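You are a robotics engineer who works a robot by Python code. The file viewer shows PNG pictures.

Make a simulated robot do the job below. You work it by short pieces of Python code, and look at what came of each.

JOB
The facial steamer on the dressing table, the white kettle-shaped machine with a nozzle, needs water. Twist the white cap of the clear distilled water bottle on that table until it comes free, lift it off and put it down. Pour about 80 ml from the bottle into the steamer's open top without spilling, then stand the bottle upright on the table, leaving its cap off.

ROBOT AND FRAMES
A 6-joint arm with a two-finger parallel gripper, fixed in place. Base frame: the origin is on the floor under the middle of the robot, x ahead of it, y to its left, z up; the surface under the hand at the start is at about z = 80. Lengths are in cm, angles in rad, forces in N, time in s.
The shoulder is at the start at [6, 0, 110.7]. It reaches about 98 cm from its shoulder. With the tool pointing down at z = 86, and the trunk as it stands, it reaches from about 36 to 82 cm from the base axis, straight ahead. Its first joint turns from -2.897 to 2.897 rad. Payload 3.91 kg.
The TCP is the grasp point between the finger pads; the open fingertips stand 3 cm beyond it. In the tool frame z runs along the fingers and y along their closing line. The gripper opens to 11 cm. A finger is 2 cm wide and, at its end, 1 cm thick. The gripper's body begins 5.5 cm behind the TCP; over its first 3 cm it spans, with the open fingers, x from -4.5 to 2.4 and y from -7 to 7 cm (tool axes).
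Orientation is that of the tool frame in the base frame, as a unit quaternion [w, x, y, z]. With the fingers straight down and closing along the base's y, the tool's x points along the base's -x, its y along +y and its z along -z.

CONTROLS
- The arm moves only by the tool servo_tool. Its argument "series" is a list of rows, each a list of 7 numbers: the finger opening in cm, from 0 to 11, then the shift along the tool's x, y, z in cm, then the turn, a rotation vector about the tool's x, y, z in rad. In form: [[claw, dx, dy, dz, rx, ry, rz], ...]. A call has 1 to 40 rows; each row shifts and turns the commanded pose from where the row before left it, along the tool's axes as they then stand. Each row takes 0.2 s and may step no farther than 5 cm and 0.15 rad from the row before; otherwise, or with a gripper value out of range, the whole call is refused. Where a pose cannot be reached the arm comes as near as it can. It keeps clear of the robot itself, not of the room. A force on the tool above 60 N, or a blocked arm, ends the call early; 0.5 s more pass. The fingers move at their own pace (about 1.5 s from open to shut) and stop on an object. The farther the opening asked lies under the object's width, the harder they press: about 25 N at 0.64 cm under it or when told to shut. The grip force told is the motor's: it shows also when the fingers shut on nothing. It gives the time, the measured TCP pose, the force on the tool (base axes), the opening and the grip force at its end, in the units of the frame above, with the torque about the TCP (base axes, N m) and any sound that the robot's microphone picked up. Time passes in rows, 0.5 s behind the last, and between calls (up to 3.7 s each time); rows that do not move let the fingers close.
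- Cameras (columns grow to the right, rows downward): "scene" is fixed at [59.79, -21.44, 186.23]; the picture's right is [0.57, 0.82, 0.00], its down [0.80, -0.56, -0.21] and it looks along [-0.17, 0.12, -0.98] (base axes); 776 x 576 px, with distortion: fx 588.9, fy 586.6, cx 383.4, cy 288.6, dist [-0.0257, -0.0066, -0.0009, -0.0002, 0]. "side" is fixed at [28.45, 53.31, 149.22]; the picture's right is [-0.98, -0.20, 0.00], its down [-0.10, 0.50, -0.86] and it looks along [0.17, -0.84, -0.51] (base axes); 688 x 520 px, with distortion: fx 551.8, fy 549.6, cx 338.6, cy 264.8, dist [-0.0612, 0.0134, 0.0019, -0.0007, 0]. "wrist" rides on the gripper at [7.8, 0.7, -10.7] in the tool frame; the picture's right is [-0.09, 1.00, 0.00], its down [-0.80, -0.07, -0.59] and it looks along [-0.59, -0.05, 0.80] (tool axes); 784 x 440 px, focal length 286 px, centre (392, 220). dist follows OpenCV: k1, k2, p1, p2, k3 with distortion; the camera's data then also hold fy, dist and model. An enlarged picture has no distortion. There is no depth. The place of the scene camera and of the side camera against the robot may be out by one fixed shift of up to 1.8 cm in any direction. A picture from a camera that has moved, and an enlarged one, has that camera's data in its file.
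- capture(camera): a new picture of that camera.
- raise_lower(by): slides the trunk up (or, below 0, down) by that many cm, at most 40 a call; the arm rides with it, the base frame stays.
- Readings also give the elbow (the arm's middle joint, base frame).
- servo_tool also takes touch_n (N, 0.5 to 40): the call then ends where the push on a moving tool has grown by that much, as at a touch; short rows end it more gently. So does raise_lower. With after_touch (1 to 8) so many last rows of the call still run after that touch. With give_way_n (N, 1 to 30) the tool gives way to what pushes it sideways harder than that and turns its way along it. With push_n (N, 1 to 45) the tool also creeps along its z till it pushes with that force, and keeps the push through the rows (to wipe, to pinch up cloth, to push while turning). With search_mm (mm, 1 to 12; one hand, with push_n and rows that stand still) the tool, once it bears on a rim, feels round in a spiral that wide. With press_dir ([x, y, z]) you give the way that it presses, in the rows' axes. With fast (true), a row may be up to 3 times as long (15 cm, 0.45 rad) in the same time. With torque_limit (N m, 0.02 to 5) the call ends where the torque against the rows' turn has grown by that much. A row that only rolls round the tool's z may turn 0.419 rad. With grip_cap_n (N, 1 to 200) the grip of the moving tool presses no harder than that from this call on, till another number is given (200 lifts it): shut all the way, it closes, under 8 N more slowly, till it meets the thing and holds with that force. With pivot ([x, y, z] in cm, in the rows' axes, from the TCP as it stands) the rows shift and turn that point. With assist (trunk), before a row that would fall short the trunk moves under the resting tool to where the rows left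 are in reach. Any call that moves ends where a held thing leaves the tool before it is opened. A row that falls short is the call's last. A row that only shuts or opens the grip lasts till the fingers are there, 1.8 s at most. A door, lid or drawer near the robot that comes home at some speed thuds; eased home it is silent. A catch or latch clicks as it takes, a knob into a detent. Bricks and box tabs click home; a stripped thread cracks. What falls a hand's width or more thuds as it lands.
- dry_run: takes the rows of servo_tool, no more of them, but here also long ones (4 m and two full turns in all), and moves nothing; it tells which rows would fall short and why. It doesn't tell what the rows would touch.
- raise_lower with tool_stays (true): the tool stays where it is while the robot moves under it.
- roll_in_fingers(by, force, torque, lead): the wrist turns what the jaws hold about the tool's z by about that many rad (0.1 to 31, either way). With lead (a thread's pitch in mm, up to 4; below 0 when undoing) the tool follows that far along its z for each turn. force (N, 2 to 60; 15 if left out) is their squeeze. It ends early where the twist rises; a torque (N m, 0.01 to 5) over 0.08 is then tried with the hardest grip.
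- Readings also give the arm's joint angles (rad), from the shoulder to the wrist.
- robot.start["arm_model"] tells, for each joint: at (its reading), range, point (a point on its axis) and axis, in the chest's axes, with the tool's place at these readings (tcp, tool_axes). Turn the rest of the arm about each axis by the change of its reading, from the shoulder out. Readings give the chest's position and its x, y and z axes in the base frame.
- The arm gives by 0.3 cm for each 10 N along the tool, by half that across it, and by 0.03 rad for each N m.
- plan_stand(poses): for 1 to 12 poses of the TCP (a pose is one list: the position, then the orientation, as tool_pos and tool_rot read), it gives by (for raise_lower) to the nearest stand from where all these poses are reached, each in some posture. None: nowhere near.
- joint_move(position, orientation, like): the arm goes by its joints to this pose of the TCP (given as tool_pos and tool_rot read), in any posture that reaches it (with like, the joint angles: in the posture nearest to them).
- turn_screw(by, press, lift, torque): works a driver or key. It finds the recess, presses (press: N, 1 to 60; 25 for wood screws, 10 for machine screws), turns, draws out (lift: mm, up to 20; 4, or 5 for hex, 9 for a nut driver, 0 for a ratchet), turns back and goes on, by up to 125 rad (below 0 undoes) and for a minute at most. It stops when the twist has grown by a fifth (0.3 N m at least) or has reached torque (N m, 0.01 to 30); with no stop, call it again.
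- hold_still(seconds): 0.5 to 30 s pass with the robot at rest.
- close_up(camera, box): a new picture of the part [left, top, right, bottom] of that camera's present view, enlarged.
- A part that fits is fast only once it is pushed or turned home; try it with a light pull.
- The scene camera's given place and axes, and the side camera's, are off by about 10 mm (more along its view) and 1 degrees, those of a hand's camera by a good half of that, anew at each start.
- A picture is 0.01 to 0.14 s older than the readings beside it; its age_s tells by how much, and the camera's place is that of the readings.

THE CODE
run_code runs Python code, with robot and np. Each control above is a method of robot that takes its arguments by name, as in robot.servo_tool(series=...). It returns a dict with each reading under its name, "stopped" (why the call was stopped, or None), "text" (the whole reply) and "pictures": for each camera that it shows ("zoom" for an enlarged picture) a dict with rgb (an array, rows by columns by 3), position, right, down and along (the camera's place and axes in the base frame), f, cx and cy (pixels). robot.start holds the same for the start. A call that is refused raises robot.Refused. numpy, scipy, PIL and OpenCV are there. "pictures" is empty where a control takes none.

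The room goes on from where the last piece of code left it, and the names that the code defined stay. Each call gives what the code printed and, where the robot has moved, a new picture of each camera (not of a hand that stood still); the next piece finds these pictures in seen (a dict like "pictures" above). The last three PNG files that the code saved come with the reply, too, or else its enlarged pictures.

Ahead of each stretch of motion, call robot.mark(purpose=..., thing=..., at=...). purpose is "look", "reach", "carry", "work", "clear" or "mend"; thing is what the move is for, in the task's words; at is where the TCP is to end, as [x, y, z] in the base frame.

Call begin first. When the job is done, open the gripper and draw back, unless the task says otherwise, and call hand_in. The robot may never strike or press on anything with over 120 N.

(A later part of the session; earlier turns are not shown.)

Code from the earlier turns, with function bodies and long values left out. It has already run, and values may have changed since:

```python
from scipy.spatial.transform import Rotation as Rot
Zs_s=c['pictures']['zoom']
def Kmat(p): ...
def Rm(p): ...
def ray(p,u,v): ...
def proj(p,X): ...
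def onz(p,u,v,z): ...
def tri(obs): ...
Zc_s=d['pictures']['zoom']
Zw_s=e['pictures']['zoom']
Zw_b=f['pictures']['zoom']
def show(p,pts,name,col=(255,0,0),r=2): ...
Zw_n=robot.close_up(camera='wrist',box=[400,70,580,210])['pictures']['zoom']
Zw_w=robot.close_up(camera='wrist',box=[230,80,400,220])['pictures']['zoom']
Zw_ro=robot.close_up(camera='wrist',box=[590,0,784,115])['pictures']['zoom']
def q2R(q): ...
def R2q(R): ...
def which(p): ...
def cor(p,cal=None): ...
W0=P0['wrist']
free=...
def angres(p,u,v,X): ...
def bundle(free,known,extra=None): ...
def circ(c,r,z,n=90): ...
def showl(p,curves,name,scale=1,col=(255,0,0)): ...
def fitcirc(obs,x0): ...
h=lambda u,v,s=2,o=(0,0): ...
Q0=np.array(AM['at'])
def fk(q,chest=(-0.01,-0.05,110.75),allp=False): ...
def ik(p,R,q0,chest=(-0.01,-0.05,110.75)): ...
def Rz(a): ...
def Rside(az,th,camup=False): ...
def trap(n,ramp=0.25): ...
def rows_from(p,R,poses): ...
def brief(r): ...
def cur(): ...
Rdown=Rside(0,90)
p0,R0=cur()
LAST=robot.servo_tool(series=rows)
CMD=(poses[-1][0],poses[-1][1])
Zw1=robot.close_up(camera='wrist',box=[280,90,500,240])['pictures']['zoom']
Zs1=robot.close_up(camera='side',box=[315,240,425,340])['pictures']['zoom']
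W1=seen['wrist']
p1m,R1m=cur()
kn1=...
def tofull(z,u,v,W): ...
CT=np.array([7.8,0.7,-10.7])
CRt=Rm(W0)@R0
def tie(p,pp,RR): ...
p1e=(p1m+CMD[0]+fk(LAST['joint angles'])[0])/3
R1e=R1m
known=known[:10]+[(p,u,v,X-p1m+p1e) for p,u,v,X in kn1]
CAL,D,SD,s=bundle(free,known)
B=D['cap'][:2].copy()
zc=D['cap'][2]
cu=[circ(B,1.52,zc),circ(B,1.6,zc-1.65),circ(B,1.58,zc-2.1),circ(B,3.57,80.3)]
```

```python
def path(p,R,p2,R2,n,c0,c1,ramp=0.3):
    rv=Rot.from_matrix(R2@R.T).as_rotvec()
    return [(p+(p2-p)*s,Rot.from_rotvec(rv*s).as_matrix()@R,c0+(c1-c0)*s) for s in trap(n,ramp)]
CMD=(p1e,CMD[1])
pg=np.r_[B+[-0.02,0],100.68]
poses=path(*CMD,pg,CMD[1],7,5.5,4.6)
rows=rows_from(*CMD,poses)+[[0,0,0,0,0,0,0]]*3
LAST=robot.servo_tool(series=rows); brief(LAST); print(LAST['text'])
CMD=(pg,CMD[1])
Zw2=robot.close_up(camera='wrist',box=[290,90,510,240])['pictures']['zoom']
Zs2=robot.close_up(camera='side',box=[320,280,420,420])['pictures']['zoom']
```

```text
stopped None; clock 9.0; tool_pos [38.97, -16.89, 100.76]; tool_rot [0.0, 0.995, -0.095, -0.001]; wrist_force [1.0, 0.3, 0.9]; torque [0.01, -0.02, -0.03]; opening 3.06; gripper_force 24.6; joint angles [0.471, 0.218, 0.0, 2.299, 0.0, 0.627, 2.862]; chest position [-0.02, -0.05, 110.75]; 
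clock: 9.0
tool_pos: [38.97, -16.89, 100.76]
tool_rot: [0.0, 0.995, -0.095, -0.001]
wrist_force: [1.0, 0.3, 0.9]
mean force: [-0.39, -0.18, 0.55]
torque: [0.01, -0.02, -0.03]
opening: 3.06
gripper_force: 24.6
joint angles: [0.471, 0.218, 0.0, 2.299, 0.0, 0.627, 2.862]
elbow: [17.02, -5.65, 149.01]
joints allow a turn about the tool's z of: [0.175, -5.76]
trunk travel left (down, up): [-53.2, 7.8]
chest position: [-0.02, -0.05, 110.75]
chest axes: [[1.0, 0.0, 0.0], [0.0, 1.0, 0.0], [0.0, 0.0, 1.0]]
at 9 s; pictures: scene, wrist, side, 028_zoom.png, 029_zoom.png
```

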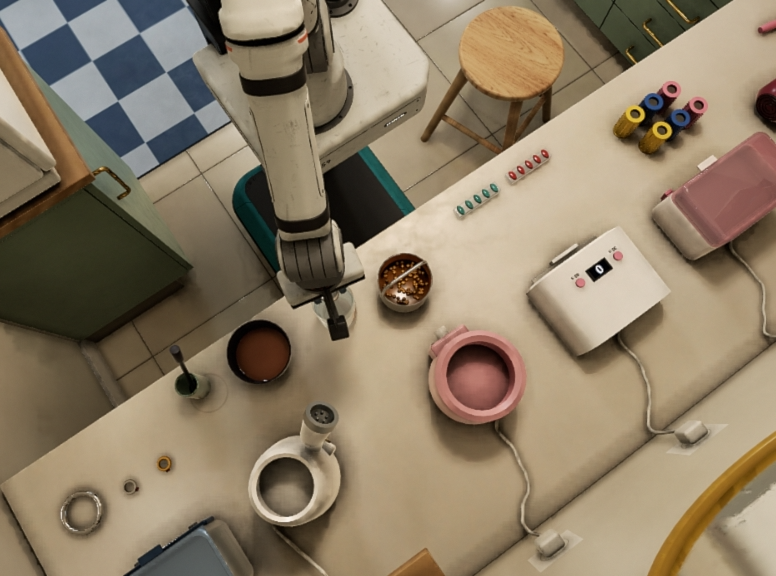

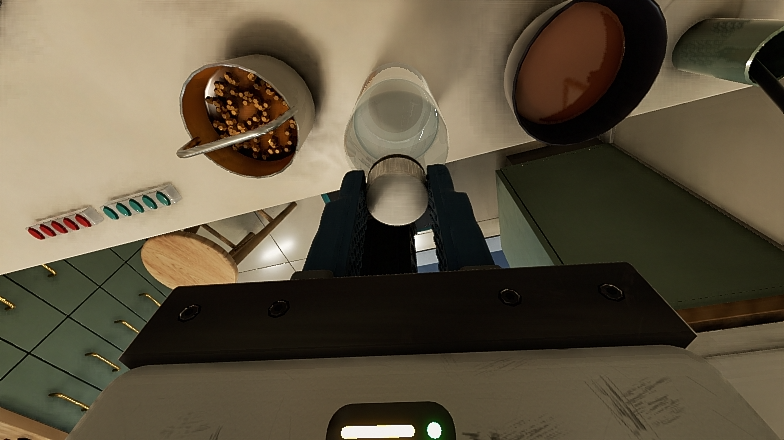

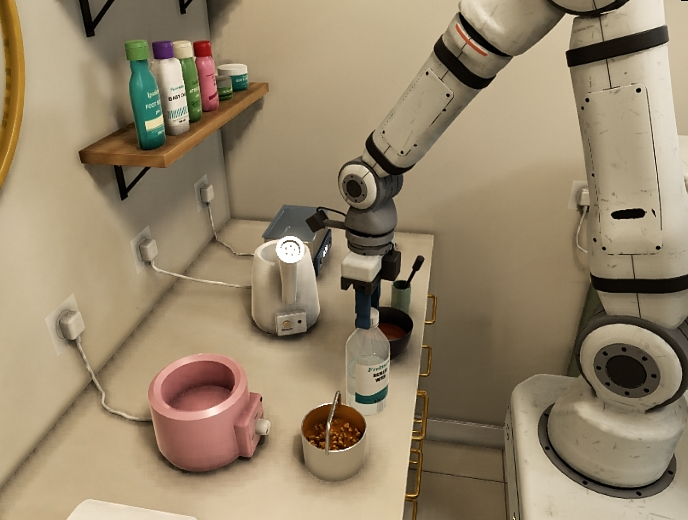

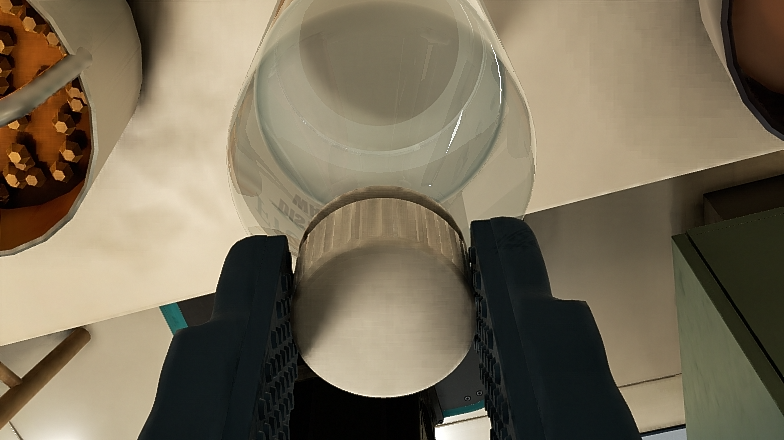

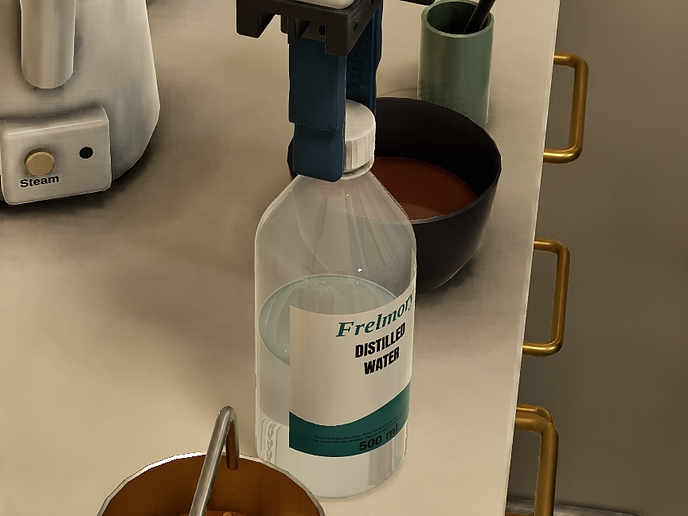

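```python
robot.mark(purpose='work',thing='white cap of the distilled water bottle',at=[39.0,-16.8,101.0])
rows=[[0,0,0,0,0,0,0]]*4+[[0,0,0,0,0,0,-a] for a in(0.04,0.08,0.12,0.12,0.12,0.12)]
LAST=robot.servo_tool(series=rows,push_n=18); print(LAST['text'])
Zw3=robot.close_up(camera='wrist',box=[290,90,510,240])['pictures']['zoom']
Zs3=robot.close_up(camera='side',box=[320,280,420,420])['pictures']['zoom']
```

```text
clock: 11.5
tool_pos: [38.94, -16.89, 100.76]
tool_rot: [0.0, 0.979, 0.201, 0.001]
wrist_force: [-1.9, 1.5, 19.7]
torque: [0.03, 0.13, -0.22]
opening: 3.06
gripper_force: 25.0
joint angles: [0.471, 0.22, 0.0, 2.299, 0.0, 0.623, 2.264]
elbow: [17.02, -5.65, 149.01]
joints allow a turn about the tool's z of: [0.698, -5.236]
trunk travel left (down, up): [-53.2, 7.8]
chest position: [-0.08, 0.01, 110.77]
chest axes: [[1.0, 0.0, 0.0009], [0.0, 1.0, -0.0004], [-0.0009, 0.0004, 1.0]]
at 11 s; pictures: scene, wrist, side, 032_zoom.png, 033_zoom.png
```

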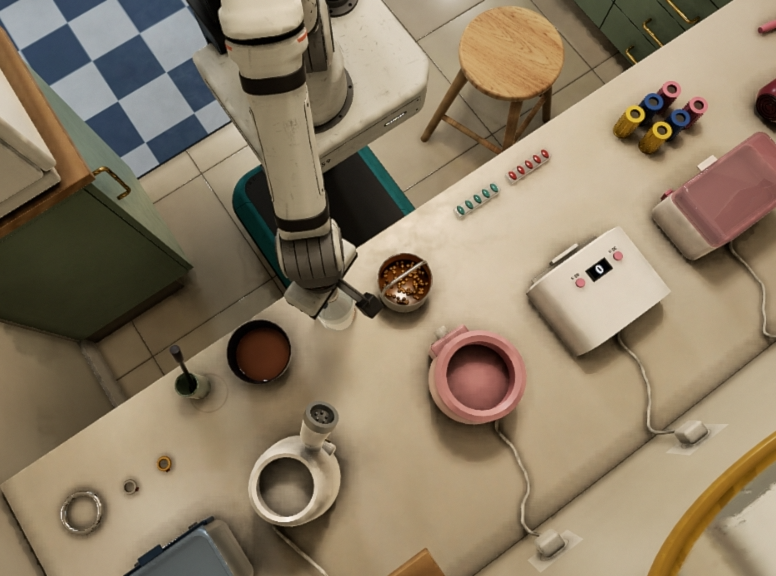

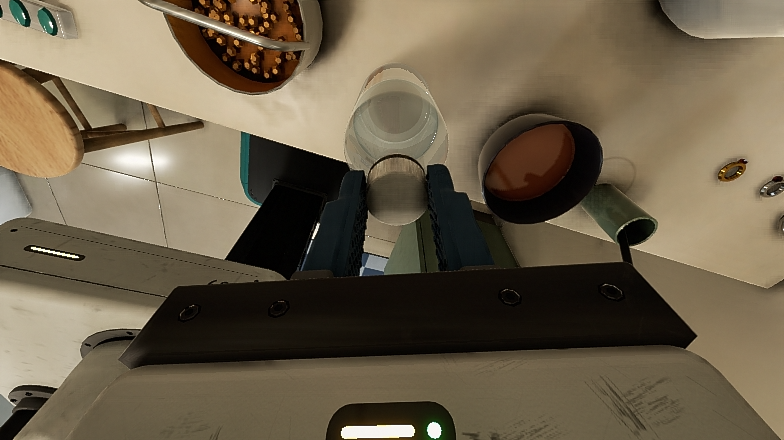

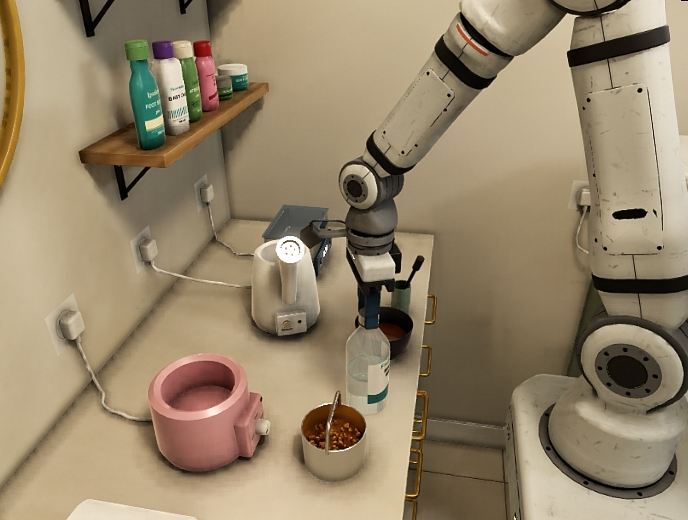

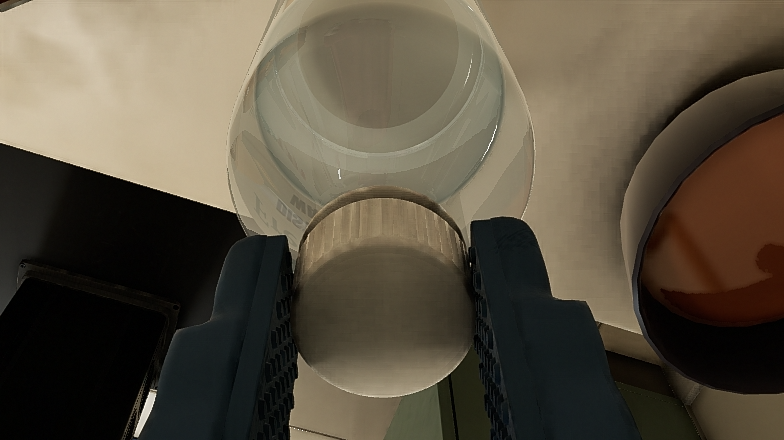

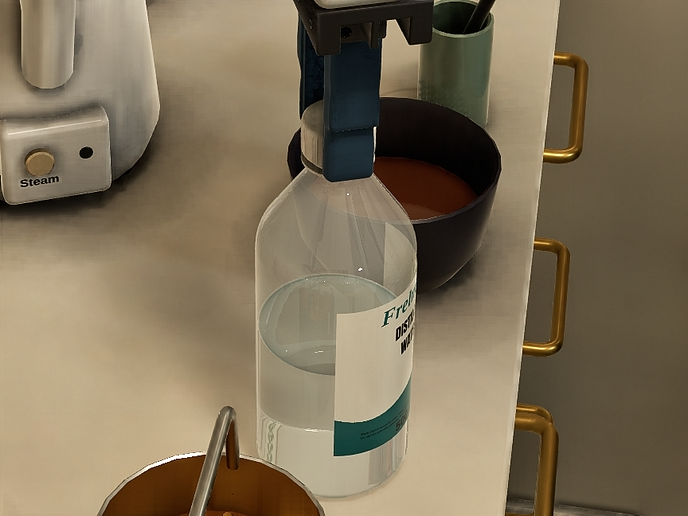

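```python
rows=[[0,0,0,0,0,0,0]]*5+[[0,0,0,0,0,0,-a] for a in(0.04,0.08,0.1,0.1,0.08)]
LAST=robot.servo_tool(series=rows,push_n=36); print(LAST['text'])
Zw4=robot.close_up(camera='wrist',box=[290,90,510,240])['pictures']['zoom']
Zs4=robot.close_up(camera='side',box=[320,280,420,420])['pictures']['zoom']
```

```text
clock: 13.9
tool_pos: [38.94, -16.87, 100.75]
tool_rot: [0.001, 0.92, 0.392, 0.001]
wrist_force: [-2.9, 1.1, 36.8]
torque: [0.11, 0.03, -0.15]
opening: 3.06
gripper_force: 25.1
joint angles: [0.469, 0.222, 0.0, 2.297, -0.002, 0.621, 1.868]
elbow: [16.97, -5.69, 148.69]
joints allow a turn about the tool's z of: [1.047, -4.887]
trunk travel left (down, up): [-53.2, 7.8]
chest position: [-0.22, 0.17, 110.72]
chest axes: [[1.0, 0.0, 0.0019], [0.0, 1.0, -0.0008], [-0.0019, 0.0008, 1.0]]
at 14 s; pictures: scene, wrist, side, 036_zoom.png, 037_zoom.png
```

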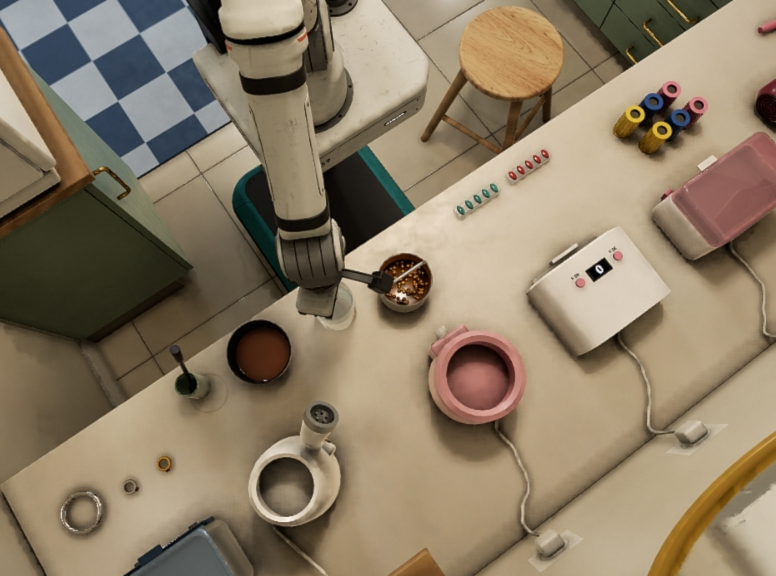

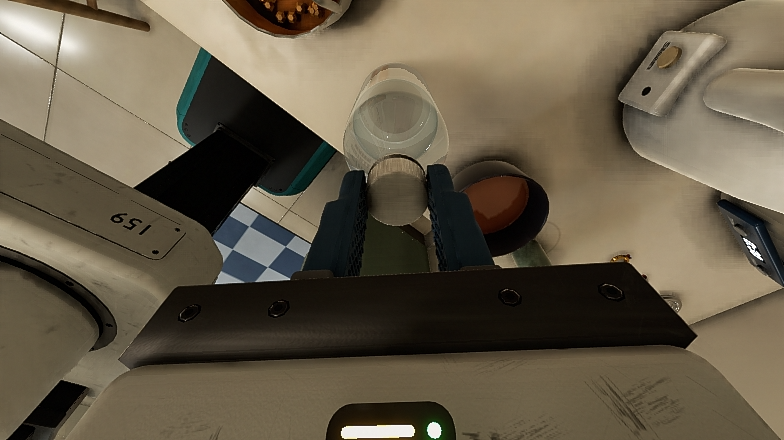

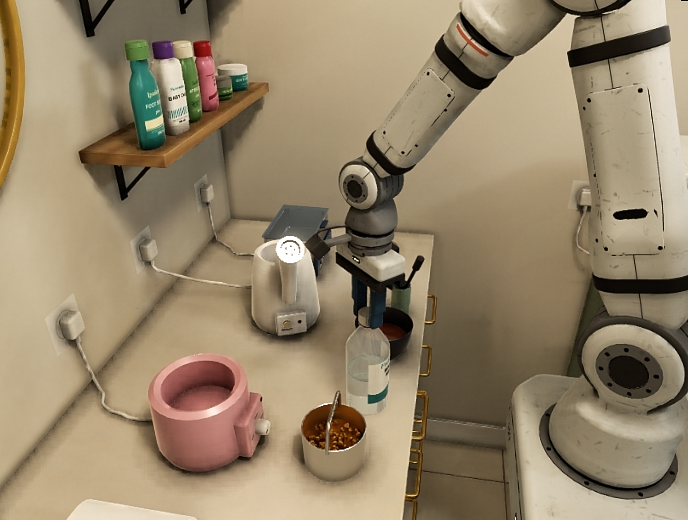

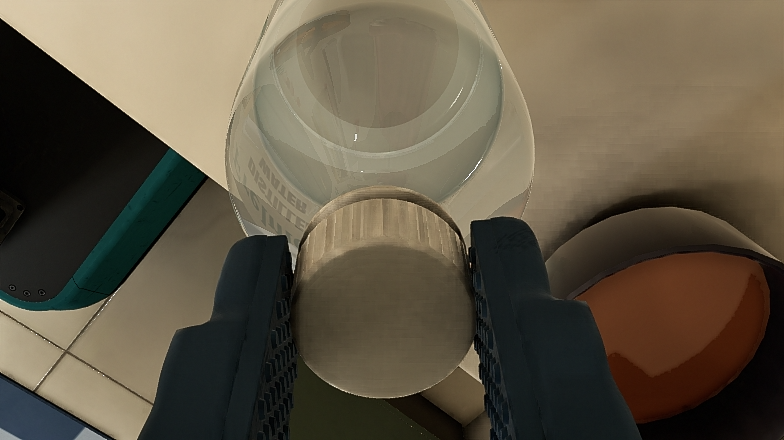

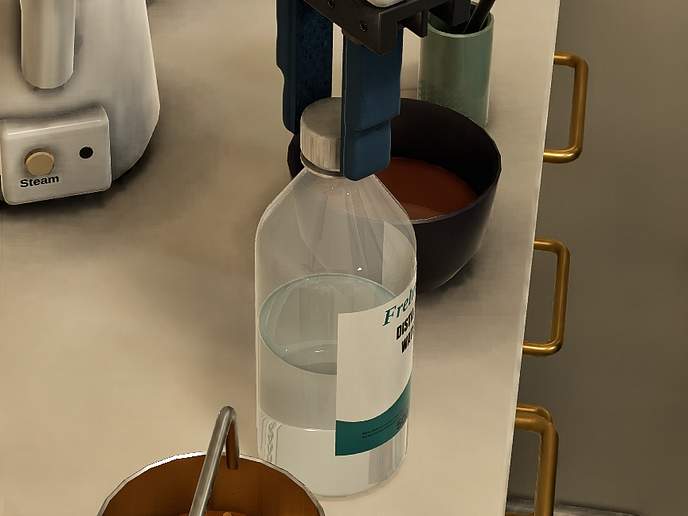

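```python
rows=[[0,0,0,0,0,0,-a] for a in(0.1,0.2,0.25,0.25,0.25,0.25,0.25,0.25,0.25,0.15)]
LAST=robot.servo_tool(series=rows,push_n=20); print(LAST['text'])
Zw5=robot.close_up(camera='wrist',box=[290,90,510,240])['pictures']['zoom']
Zs5=robot.close_up(camera='side',box=[320,280,420,420])['pictures']['zoom']
```

```text
clock: 16.3
tool_pos: [38.9, -16.91, 100.8]
tool_rot: [-0.002, 0.067, 0.998, -0.001]
wrist_force: [-2.8, -1.1, 21.6]
torque: [-0.1, 0.2, -0.06]
opening: 3.06
gripper_force: 25.2
joint angles: [0.469, 0.218, 0.0, 2.295, -0.007, 0.634, -0.332]
elbow: [16.86, -5.35, 148.8]
joints allow a turn about the tool's z of: [3.316, -2.618]
trunk travel left (down, up): [-53.2, 7.8]
chest position: [-0.14, 0.01, 110.65]
chest axes: [[1.0, 0.0, 0.0014], [0.0, 1.0, -0.0002], [-0.0014, 0.0002, 1.0]]
at 16 s; pictures: scene, wrist, side, 040_zoom.png, 041_zoom.png
```

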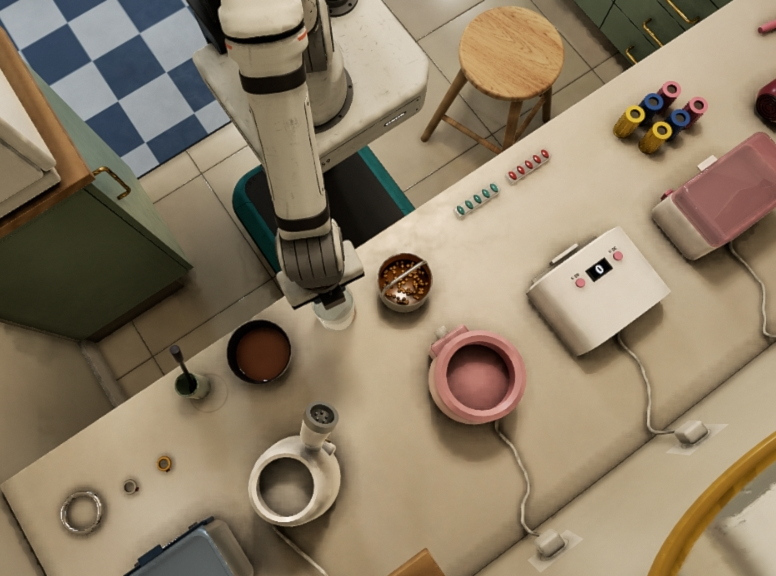

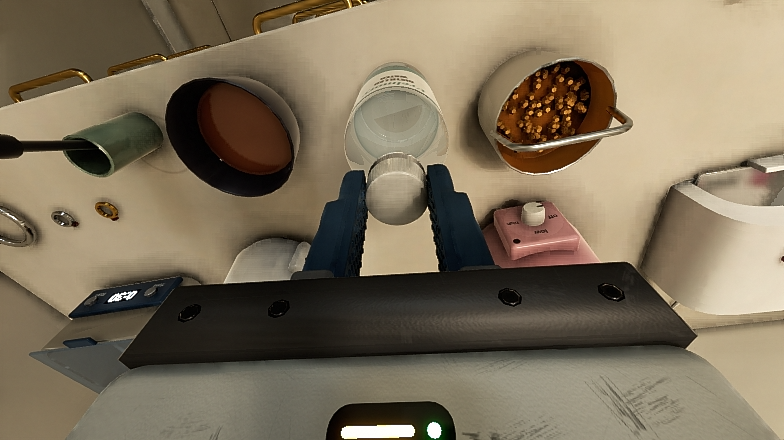

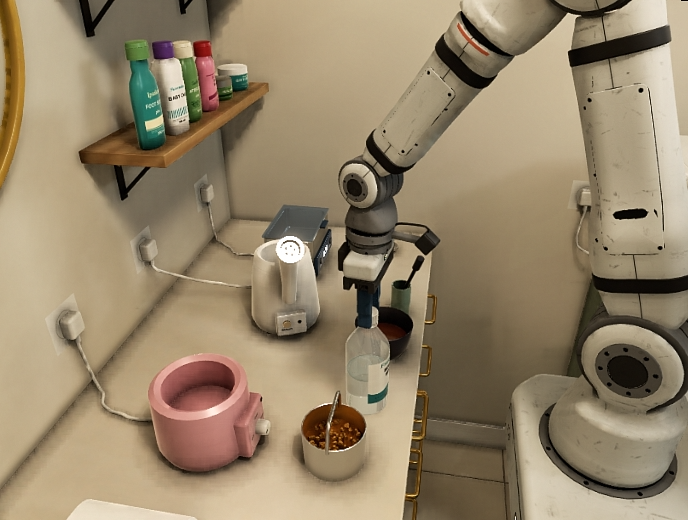

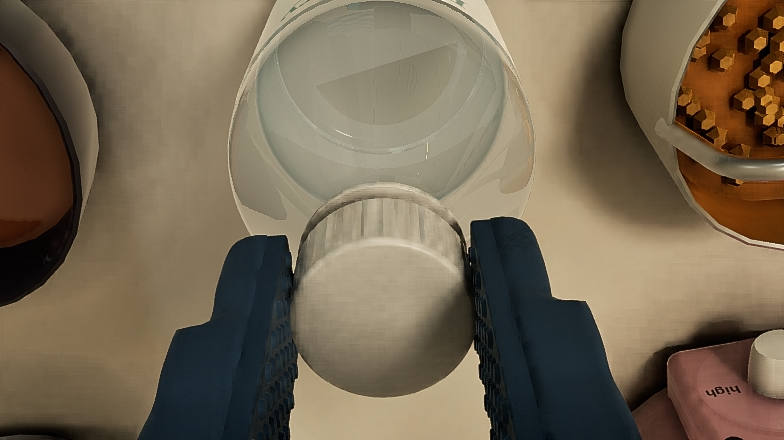

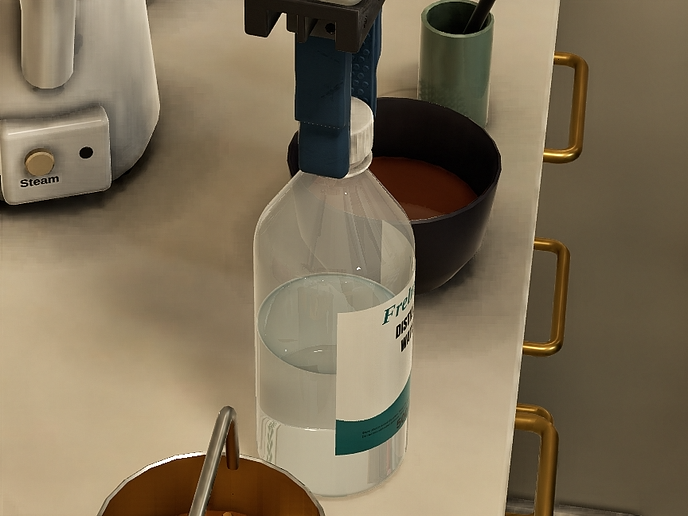

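```python
rows=[[0,0.07,0,0,0,0,-0.12]]+[[0,0,0,0,0,0,-a] for a in(0.2,0.25,0.25,0.25,0.25,0.25,0.25,0.25,0.25,0.15,0.08)]
LAST=robot.servo_tool(series=rows,push_n=7); print(LAST['text'])
Zw6=robot.close_up(camera='wrist',box=[290,90,510,240])['pictures']['zoom']
Zs6=robot.close_up(camera='side',box=[320,280,420,420])['pictures']['zoom']
Zs6b=robot.close_up(camera='side',box=[325,302,415,378])['pictures']['zoom']
```

```text
clock: 19.1
tool_pos: [38.94, -16.85, 100.97]
tool_rot: [-0.003, 0.936, -0.353, 0.003]
wrist_force: [0.7, -0.1, 7.5]
torque: [0.05, 0.02, -0.04]
opening: 3.06
gripper_force: 25.0
joint angles: [0.475, 0.209, 0.0, 2.299, 0.01, 0.628, -2.902]
elbow: [16.68, -5.43, 148.69]
joints allow a turn about the tool's z of: [5.76, 0.0]
trunk travel left (down, up): [-53.2, 7.8]
chest position: [-0.16, -0.0, 110.63]
chest axes: [[1.0, 0.0, 0.0002], [0.0, 1.0, 0.0], [-0.0002, 0.0, 1.0]]
at 19 s; pictures: scene, wrist, side, 044_zoom.png, 045_zoom.png, 046_zoom.png
```

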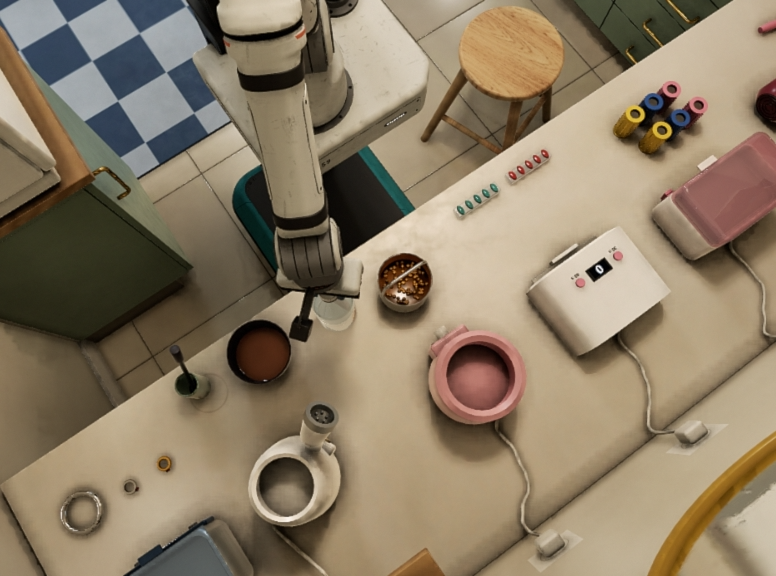

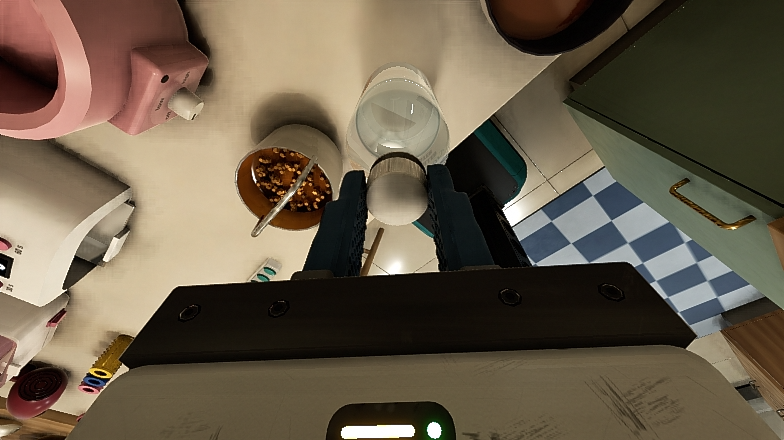

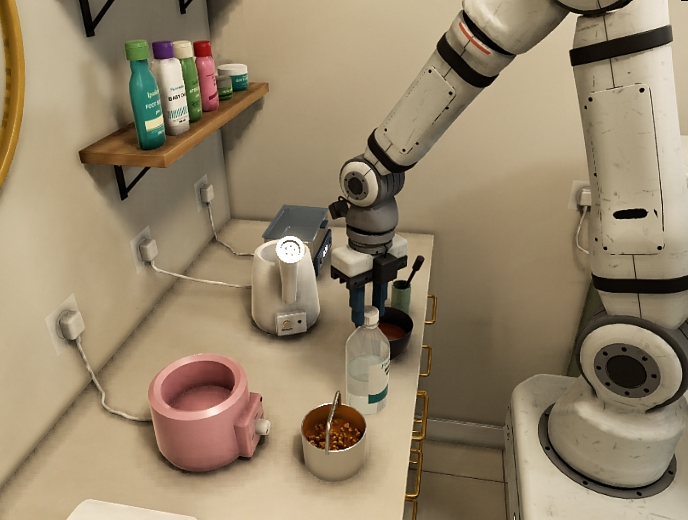

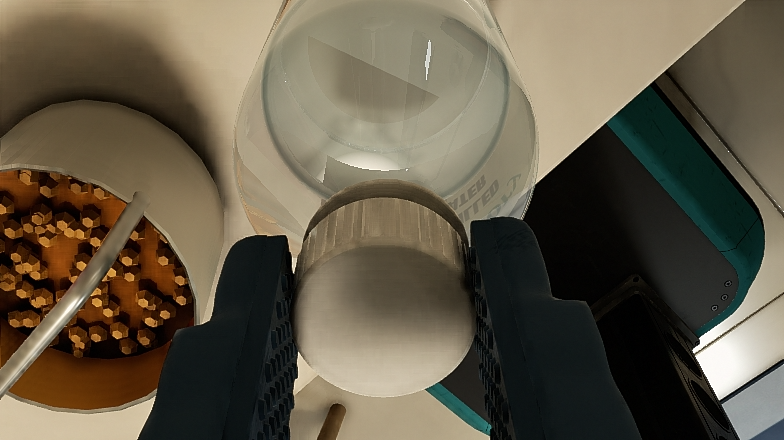

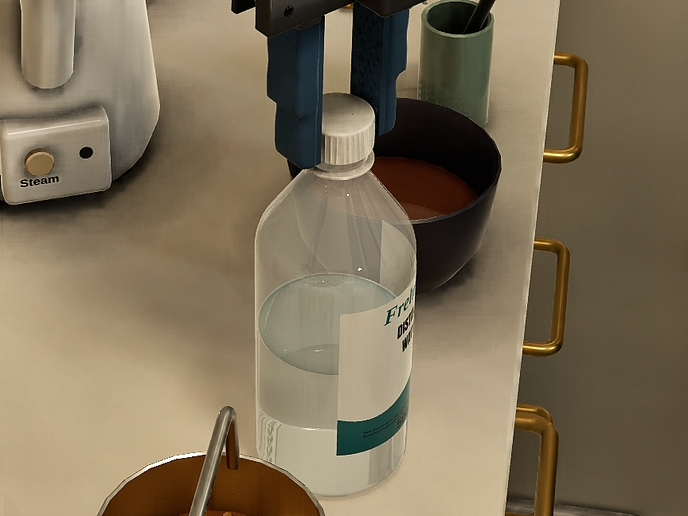

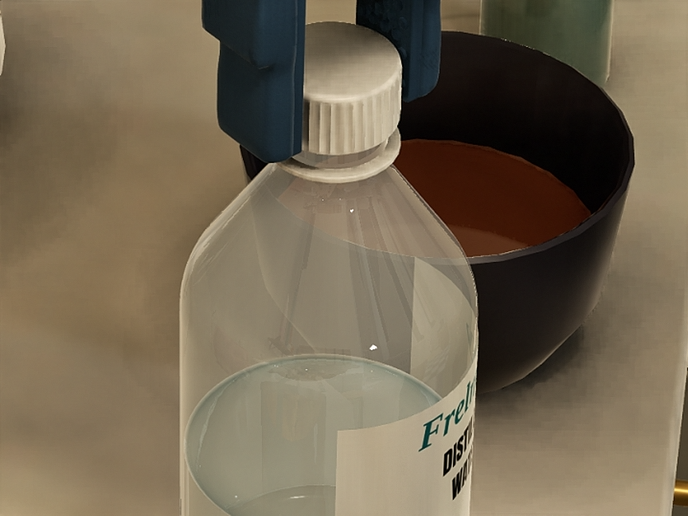

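```python
rows=[[0,0,0,-0.2,0,0,0]]*3+[[0,0,0,0,0,0,0]]*2
LAST=robot.servo_tool(series=rows); print(LAST['text'])
Zs7=robot.close_up(camera='side',box=[320,280,420,420])['pictures']['zoom']
Zs7b=robot.close_up(camera='side',box=[325,302,415,378])['pictures']['zoom']
```

```text
clock: 20.2
tool_pos: [38.82, -16.84, 101.3]
tool_rot: [-0.002, 0.935, -0.353, 0.001]
wrist_force: [-0.3, -0.1, 0.1]
mean force: [-0.08, -0.24, -0.38]
torque: [0.01, -0.06, 0.01]
opening: 3.06
gripper_force: 25.3
joint angles: [0.475, 0.201, 0.0, 2.299, 0.007, 0.639, -2.899]
elbow: [16.56, -5.31, 149.33]
joints allow a turn about the tool's z of: [5.76, 0.0]
trunk travel left (down, up): [-53.2, 7.8]
chest position: [-0.13, -0.0, 110.63]
chest axes: [[1.0, 0.0, -0.0001], [0.0, 1.0, 0.0], [0.0001, 0.0, 1.0]]
at 20 s; pictures: scene, wrist, side, 049_zoom.png, 050_zoom.png
```

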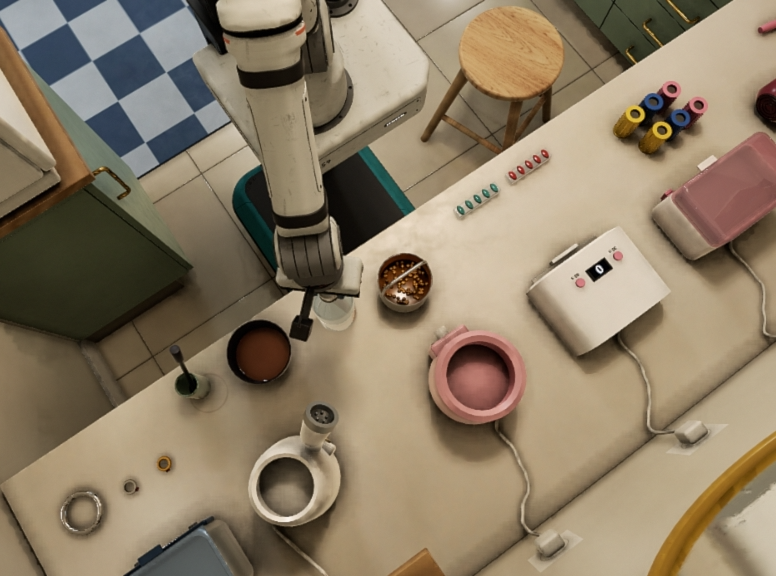

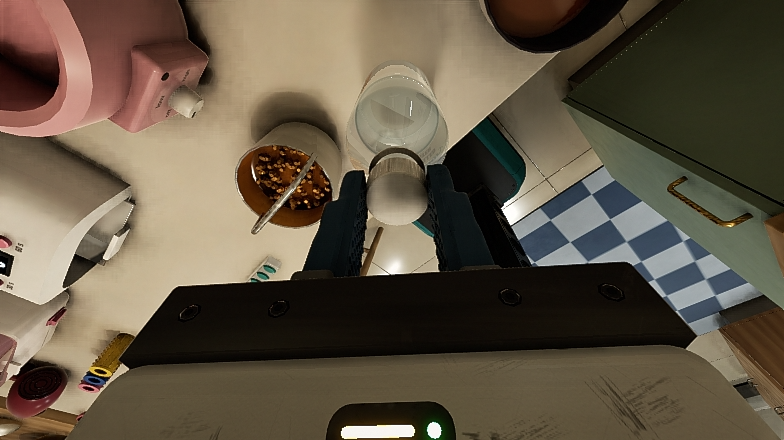

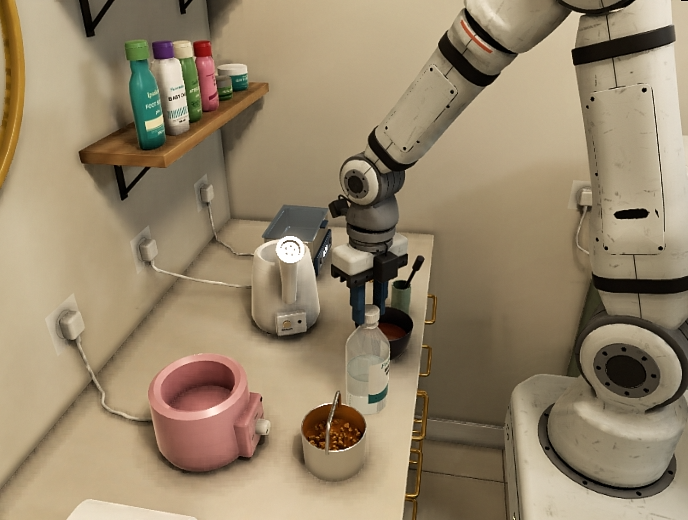

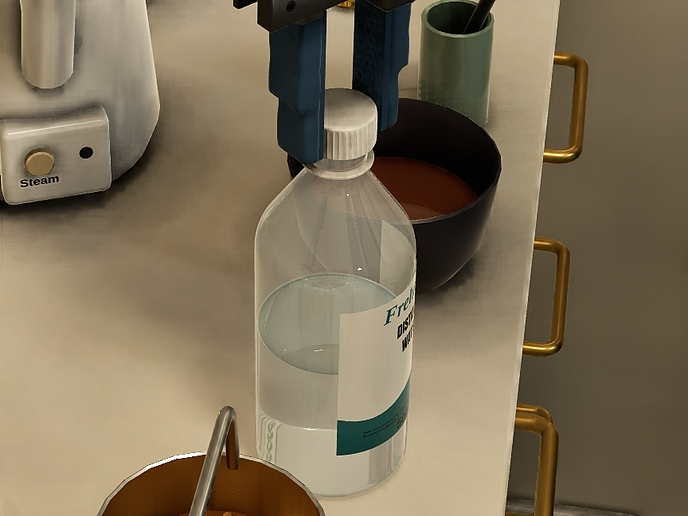

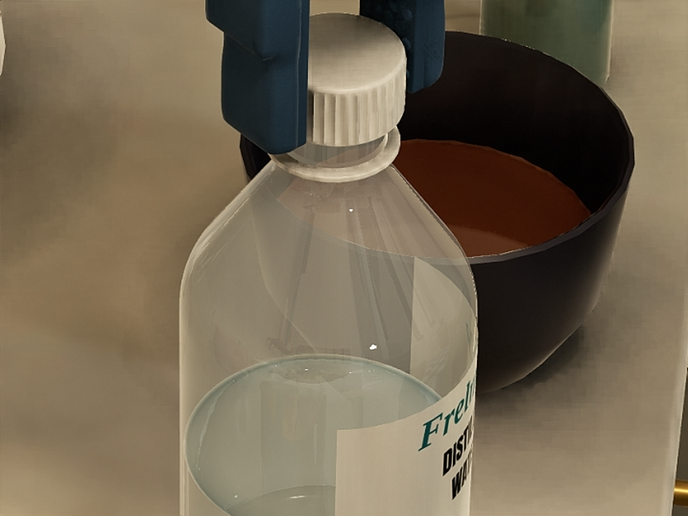

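```python
ST=fitcirc([(Zc_s,355,256),(Zc_s,461,360),(Zc_s,350,487),(Zc_s,241,375),(Zc_s,280,286),(Zc_s,430,290),(Zc_s,430,452),(Zc_s,275,456),
     (Zs_s,247,128),(Zs_s,305,168),(Zs_s,270,160),(Zs_s,300,94),(Zw_s,191,240),(Zw_s,345,363),(Zw_s,390,330)],[58,-37,96,4])[0]; print('steamer',ST)
def box(x,y,z,d=1.0):
    g=[np.linspace(a,b,max(2,int(np.ceil((b-a)/d))+1)) for a,b in(x,y,z)]
    G=np.stack(np.meshgrid(*g,indexing='ij'),-1).reshape(-1,3)
    m=np.zeros(len(G),bool)
    for i,(a,b) in enumerate((x,y,z)): m|=np.isclose(G[:,i],a)|np.isclose(G[:,i],b)
    return G[m]
def handpts(w):
    P=[box((-1.15,1.15),(w/2,w/2+1.5),(-5.5,3)),box((-1.15,1.15),(-w/2-1.5,-w/2),(-5.5,3)),box((-2.4,2.4),(-5.9,5.9),(-10.5,-5.5)),box((-4.6,-2.4),(-2.6,2.6),(-11,-6))]
    P=np.vstack(P); S=np.c_[P,np.zeros(len(P))]
    return np.vstack([S,[[8.4,.7,-12.3,2.7],[5.5,.5,-13,1.8],[0,0,-14,4.4],[0,0,-17,4.4],[0,0,-20.5,6]]])
OBS={'bowl':(38.15,-31.85,5.6,86.3),'pot':(42.1,-4,4.9,86.8),'h1':(42.05,-7.8,.7,90.8),'h2':(42.05,-6,.7,91.3),'h3':(42.1,-4,.7,91.3),'h4':(42.1,-2,.7,91.3),'h5':(42.1,0,.7,91.3),
'warmer':(63.05,-4.1,8.3,91.2),'wpanel':(56.5,-4.1,4.3,89),'steamer':(ST[0],ST[1],5.6,ST[2]),'steamer1':(ST[0],ST[1],6.4,94.5),'steamer2':(ST[0],ST[1],7.4,89),
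'nozzle':(54.7,-28.1,2.6,104.3),'nozzle2':(55.6,-30,2.2,99.5),'nozzle3':(56.3,-31.4,1.9,95),'cup':(36.1,-45.1,2.5,86.9),'brush':(32.7,-42,1.6,96.2),'cleaner':(63,-65,13,94),'bottle':(B[0],B[1],3.6,94),'neck':(B[0],B[1],2.0,99)}
def sdf(S,skip=()):
    out={}
    for n,(x,y,r,zt) in OBS.items():
        if n in skip: continue
        dr=np.hypot(S[:,0]-x,S[:,1]-y)-r; dz=S[:,2]-zt
        d=np.where((dr>0)|(dz>0),np.hypot(np.maximum(dr,0),np.maximum(dz,0)),np.maximum(dr,dz))-S[:,3]
        out[n]=d.min()
    if 'table' not in skip: out['table']=(np.hypot(np.maximum(30.5-S[:,0],0),np.maximum(S[:,2]-80,0))-S[:,3]).min()
    out['shelf']=(np.linalg.norm(np.maximum(np.c_[73.5-S[:,0],S[:,1]+24.5,117-S[:,2]],0),axis=1)-S[:,3]).min()
    out['platform']=(np.linalg.norm(np.maximum(np.c_[S[:,0]-17,np.abs(S[:,1])-13.5,S[:,2]-94],0),axis=1)-S[:,3]).min()
    return out
def clear(p,R,w,q=None,skip=(),k=3):
    H=handpts(w); S=np.c_[H[:,:3]@R.T+p,H[:,3]]
    if q is not None:
        _,_,ps=fk(q,allp=True); S=np.vstack([S]+[np.r_[ps[5]+(ps[4]-ps[5])*t,5.0] for t in np.linspace(0,1.3,10)])
    o=sdf(S,skip); return [(n,round(float(v),1)) for n,v in sorted(o.items(),key=lambda t:t[1])[:k]]
Rcam=lambda az: Rz(np.radians(az-180))@Rdown
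res=[]
for az in(-35,-50,-70,-90,-110,-130):
    best=max([(min(clear(np.array([x,y,z]),Rcam(az),5,skip=('table',))[0][1] for z in(83.2,89,95)),x,y) for x in np.arange(48,55,1.) for y in np.arange(-19,-11,1.)])
    print(az,best,clear(np.array([best[1],best[2],83.2]),Rcam(az),5,skip=('table',)))
for az in(25,30,40,50):
  for th in(10,15,20):
    R=Rside(az,th); p=np.r_[B,89.5]-1.0*R[:,2]; q,e=ik(p,R,[1,.9,0,2.4,-1.5,-1.3,0])
    pp=p-7*R[:,2]; q2,e2=ik(pp,R,q)
    print(az,th,q,round(e,2),clear(p,R,10,q,skip=('bottle',)),round(e2,2),clear(pp,R,10,q2))
```

```text
steamer [ 59.662 -38.462  95.901   4.271]
-35 (2.3, np.float64(50.0), np.float64(-15.0)) [('bottle', 2.3), ('warmer', 2.4), ('wpanel', 2.5)]
-50 (1.2, np.float64(52.0), np.float64(-15.0)) [('wpanel', 1.2), ('warmer', 1.3), ('nozzle', 1.3)]
-70 (1.2, np.float64(50.0), np.float64(-14.0)) [('nozzle', 1.2), ('wpanel', 1.6), ('warmer', 1.7)]
-90 (1.5, np.float64(50.0), np.float64(-14.0)) [('bottle', 1.5), ('warmer', 2.1), ('wpanel', 2.3)]
-110 (2.4, np.float64(52.0), np.float64(-16.0)) [('nozzle', 2.4), ('warmer', 2.7), ('bottle', 3.1)]
-130 (2.8, np.float64(52.0), np.float64(-17.0)) [('nozzle', 2.8), ('bottle', 3.3), ('warmer', 4.1)]
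25 10 [ 1.078  0.98   0.     2.429 -1.47  -1.417 -0.27 ] 0.0 [('bowl', 2.6), ('pot', 2.9), ('neck', 3.0)] 0.0 [('bowl', 3.3), ('bottle', 3.3), ('neck', 4.9)]
25 15 [ 1.064  0.922  0.     2.455 -1.44  -1.332 -0.242] 0.0 [('pot', 2.9), ('neck', 3.0), ('bowl', 3.1)] 0.0 [('bottle', 3.1), ('bowl', 3.7), ('neck', 4.7)]
25 20 [ 1.045  0.864  0.     2.477 -1.412 -1.246 -0.21 ] 0.0 [('pot', 3.0), ('neck', 3.0), ('h1', 3.6)] 0.0 [('bottle', 3.0), ('bowl', 4.1), ('neck', 4.6)]
30 10 [ 1.078  0.972  0.     2.383 -1.564 -1.393 -0.217] 0.0 [('bowl', 2.3), ('table', 3.0), ('neck', 3.0)] 0.0 [('bowl', 3.2), ('bottle', 3.3), ('neck', 4.9)]
30 15 [ 1.065  0.916  0.     2.408 -1.54  -1.31  -0.189] 0.0 [('bowl', 2.8), ('neck', 3.0), ('pot', 3.3)] 0.0 [('bottle', 3.1), ('bowl', 3.6), ('neck', 4.7)]
30 20 [ 1.047  0.86   0.     2.431 -1.517 -1.225 -0.159] 0.0 [('neck', 3.0), ('bowl', 3.4), ('pot', 3.4)] 0.0 [('bottle', 3.0), ('bowl', 4.0), ('neck', 4.6)]
40 10 [ 1.066  0.966  0.     2.287 -1.744 -1.376 -0.111] 0.0 [('table', 2.0), ('bowl', 2.0), ('neck', 3.0)] 0.0 [('bowl', 3.2), ('bottle', 3.3), ('neck', 4.9)]
40 15 [ 1.054  0.913  0.     2.313 -1.73  -1.294 -0.086] 0.0 [('bowl', 2.6), ('neck', 3.0), ('table', 3.2)] 0.0 [('bottle', 3.1), ('bowl', 3.6), ('neck', 4.7)]
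40 20 [ 1.038  0.86   0.     2.336 -1.717 -1.213 -0.058] 0.0 [('neck', 3.0), ('bowl', 3.2), ('pot', 4.4)] 0.0 [('bottle', 3.0), ('bowl', 4.0), ('neck', 4.6)]
50 10 [ 1.039  0.969  0.     2.189 -1.909 -1.39  -0.016] 0.0 [('table', 1.1), ('bowl', 1.7), ('neck', 3.0)] 0.0 [('bowl', 3.2), ('bottle', 3.3), ('brush', 4.7)]
50 15 [ 1.029  0.919  0.     2.215 -1.904 -1.311  0.007] 0.0 [('bowl', 1.9), ('table', 2.4), ('neck', 3.0)] 0.0 [('bottle', 3.1), ('bowl', 3.7), ('brush', 4.5)]
50 20 [ 1.015  0.869  0.     2.24  -1.899 -1.232  0.032] 0.0 [('bowl', 2.0), ('neck', 3.0), ('table', 3.7)] 0.0 [('bottle', 3.0), ('bowl', 4.2), ('neck', 4.6)]
at 20 s; pictures: none, as the robot has not moved
```

```python
from scipy.interpolate import BSpline
def bspl(C,n,ramp=0.2):
    C=np.array(C,float);k=min(3,len(C)-1)
    t=np.r_[np.zeros(k),np.linspace(0,1,len(C)-k+1),np.ones(k)]
    sp=BSpline(t,C,k);u=np.linspace(0,1,500);X=sp(u);L=np.r_[0,np.cumsum(np.linalg.norm(np.diff(X,axis=0),axis=1))]
    return sp(np.interp(trap(n,ramp)*L[-1],L,u))
pc,Rc=cur()
az0=np.degrees(np.arctan2(Rc[1,0],Rc[0,0])); print(az0)
k=0.15
C=[[*pc,az0*k],[pc[0]+.1,pc[1],103.2,az0*k],[pc[0]+.1,pc[1],105.5,az0*k],[45,-17,106,-85*k],[51.5,-17,104,-130*k],[51.5,-17,96,-130*k],[51.5,-17,90,-130*k],[51.5,-17,84.0,-130*k]]
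X=bspl(C,26,0.2)
poses=[(x[:3],Rcam(x[3]/k),0) for x in X]
rows=rows_from(pc,Rc,poses); print(np.abs(np.array(rows)[:,1:]).max(0))
for p,R,_ in poses[::2]: print(p,clear(p,R,3.1,skip=('table',),k=2))
assert np.linalg.norm(np.array(rows)[:,4:],axis=1).max()<0.15 or True
```

```text
-41.367124437320875
[0.838 1.297 1.902 0.004 0.    0.161]
[ 38.829 -16.84  101.483] [('neck', -0.5), ('bottle', 4.5)]
[ 38.926 -16.841 102.942] [('neck', 0.9), ('bottle', 5.9)]
[ 40.095 -16.871 105.104] [('neck', 3.1), ('bottle', 8.1)]
[ 42.649 -16.932 105.679] [('neck', 3.7), ('bottle', 8.7)]
[ 45.253 -16.976 105.56 ] [('neck', 3.8), ('bottle', 8.6)]
[ 47.839 -16.996 104.939] [('neck', 4.7), ('nozzle', 7.5)]
[ 50.195 -17.    103.309] [('nozzle', 5.7), ('neck', 6.1)]
[ 51.351 -17.     99.975] [('nozzle', 3.2), ('bottle', 6.4)]
[ 51.5   -17.     96.182] [('nozzle', 2.9), ('neck', 5.4)]
[ 51.5   -17.     92.377] [('nozzle', 2.9), ('neck', 4.7)]
[ 51.5   -17.     88.573] [('nozzle', 2.9), ('bottle', 3.1)]
[ 51.5   -17.     85.646] [('nozzle', 2.9), ('bottle', 3.1)]
[ 51.5   -17.     84.183] [('nozzle', 2.9), ('bottle', 3.1)]
at 20 s; pictures: none, as the robot has not moved
```

```python
X=bspl(C,29,0.2)
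poses=[(x[:3],Rcam(x[3]/k),0) for x in X]
rows=rows_from(pc,Rc,poses)
robot.mark(purpose='carry',thing='white cap of the distilled water bottle',at=[51.5,-17,83.2])
LAST=robot.servo_tool(series=rows); brief(LAST)
if not LAST['stopped']:
    LAST=robot.servo_tool(series=[[0,0,0,0.14,0,0,0]]*10,touch_n=3); print(LAST['text'])
Zs8=robot.close_up(camera='side',box=[250,350,340,425])['pictures']['zoom']
Zs8b=robot.close_up(camera='side',box=[325,302,415,378])['pictures']['zoom']
```

```text
stopped None; clock 26.3; tool_pos [51.61, -17.0, 84.01]; tool_rot [-0.002, -0.423, 0.906, 0.0]; wrist_force [-0.3, -0.1, -0.3]; torque [0.02, -0.01, 0.03]; opening 3.06; gripper_force 25.1; joint angles [0.356, 0.766, 0.0, 1.965, -0.009, 0.412, -1.222]; chest position [-0.11, -0.0, 110.63]; 
clock: 28.3
tool_pos: [51.6, -16.92, 83.11]
tool_rot: [-0.002, -0.423, 0.906, 0.0]
wrist_force: [-0.1, -0.3, 1.3]
torque: [0.0, -0.01, 0.0]
opening: 3.06
gripper_force: 25.1
joint angles: [0.354, 0.785, 0.0, 1.962, -0.009, 0.396, -1.222]
elbow: [35.1, -10.69, 136.59]
joints allow a turn about the tool's z of: [4.189, -1.745]
trunk travel left (down, up): [-53.2, 7.8]
chest position: [-0.13, -0.0, 110.63]
chest axes: [[1.0, 0.0, -0.0001], [0.0, 1.0, 0.0], [0.0001, 0.0, 1.0]]
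stopped in row 8: the force on the tool changed by as much as was asked; the commanded pose now lies on the row's line, as far along as the tool got
at 28 s; pictures: scene, wrist, side, 054_zoom.png, 055_zoom.png
```

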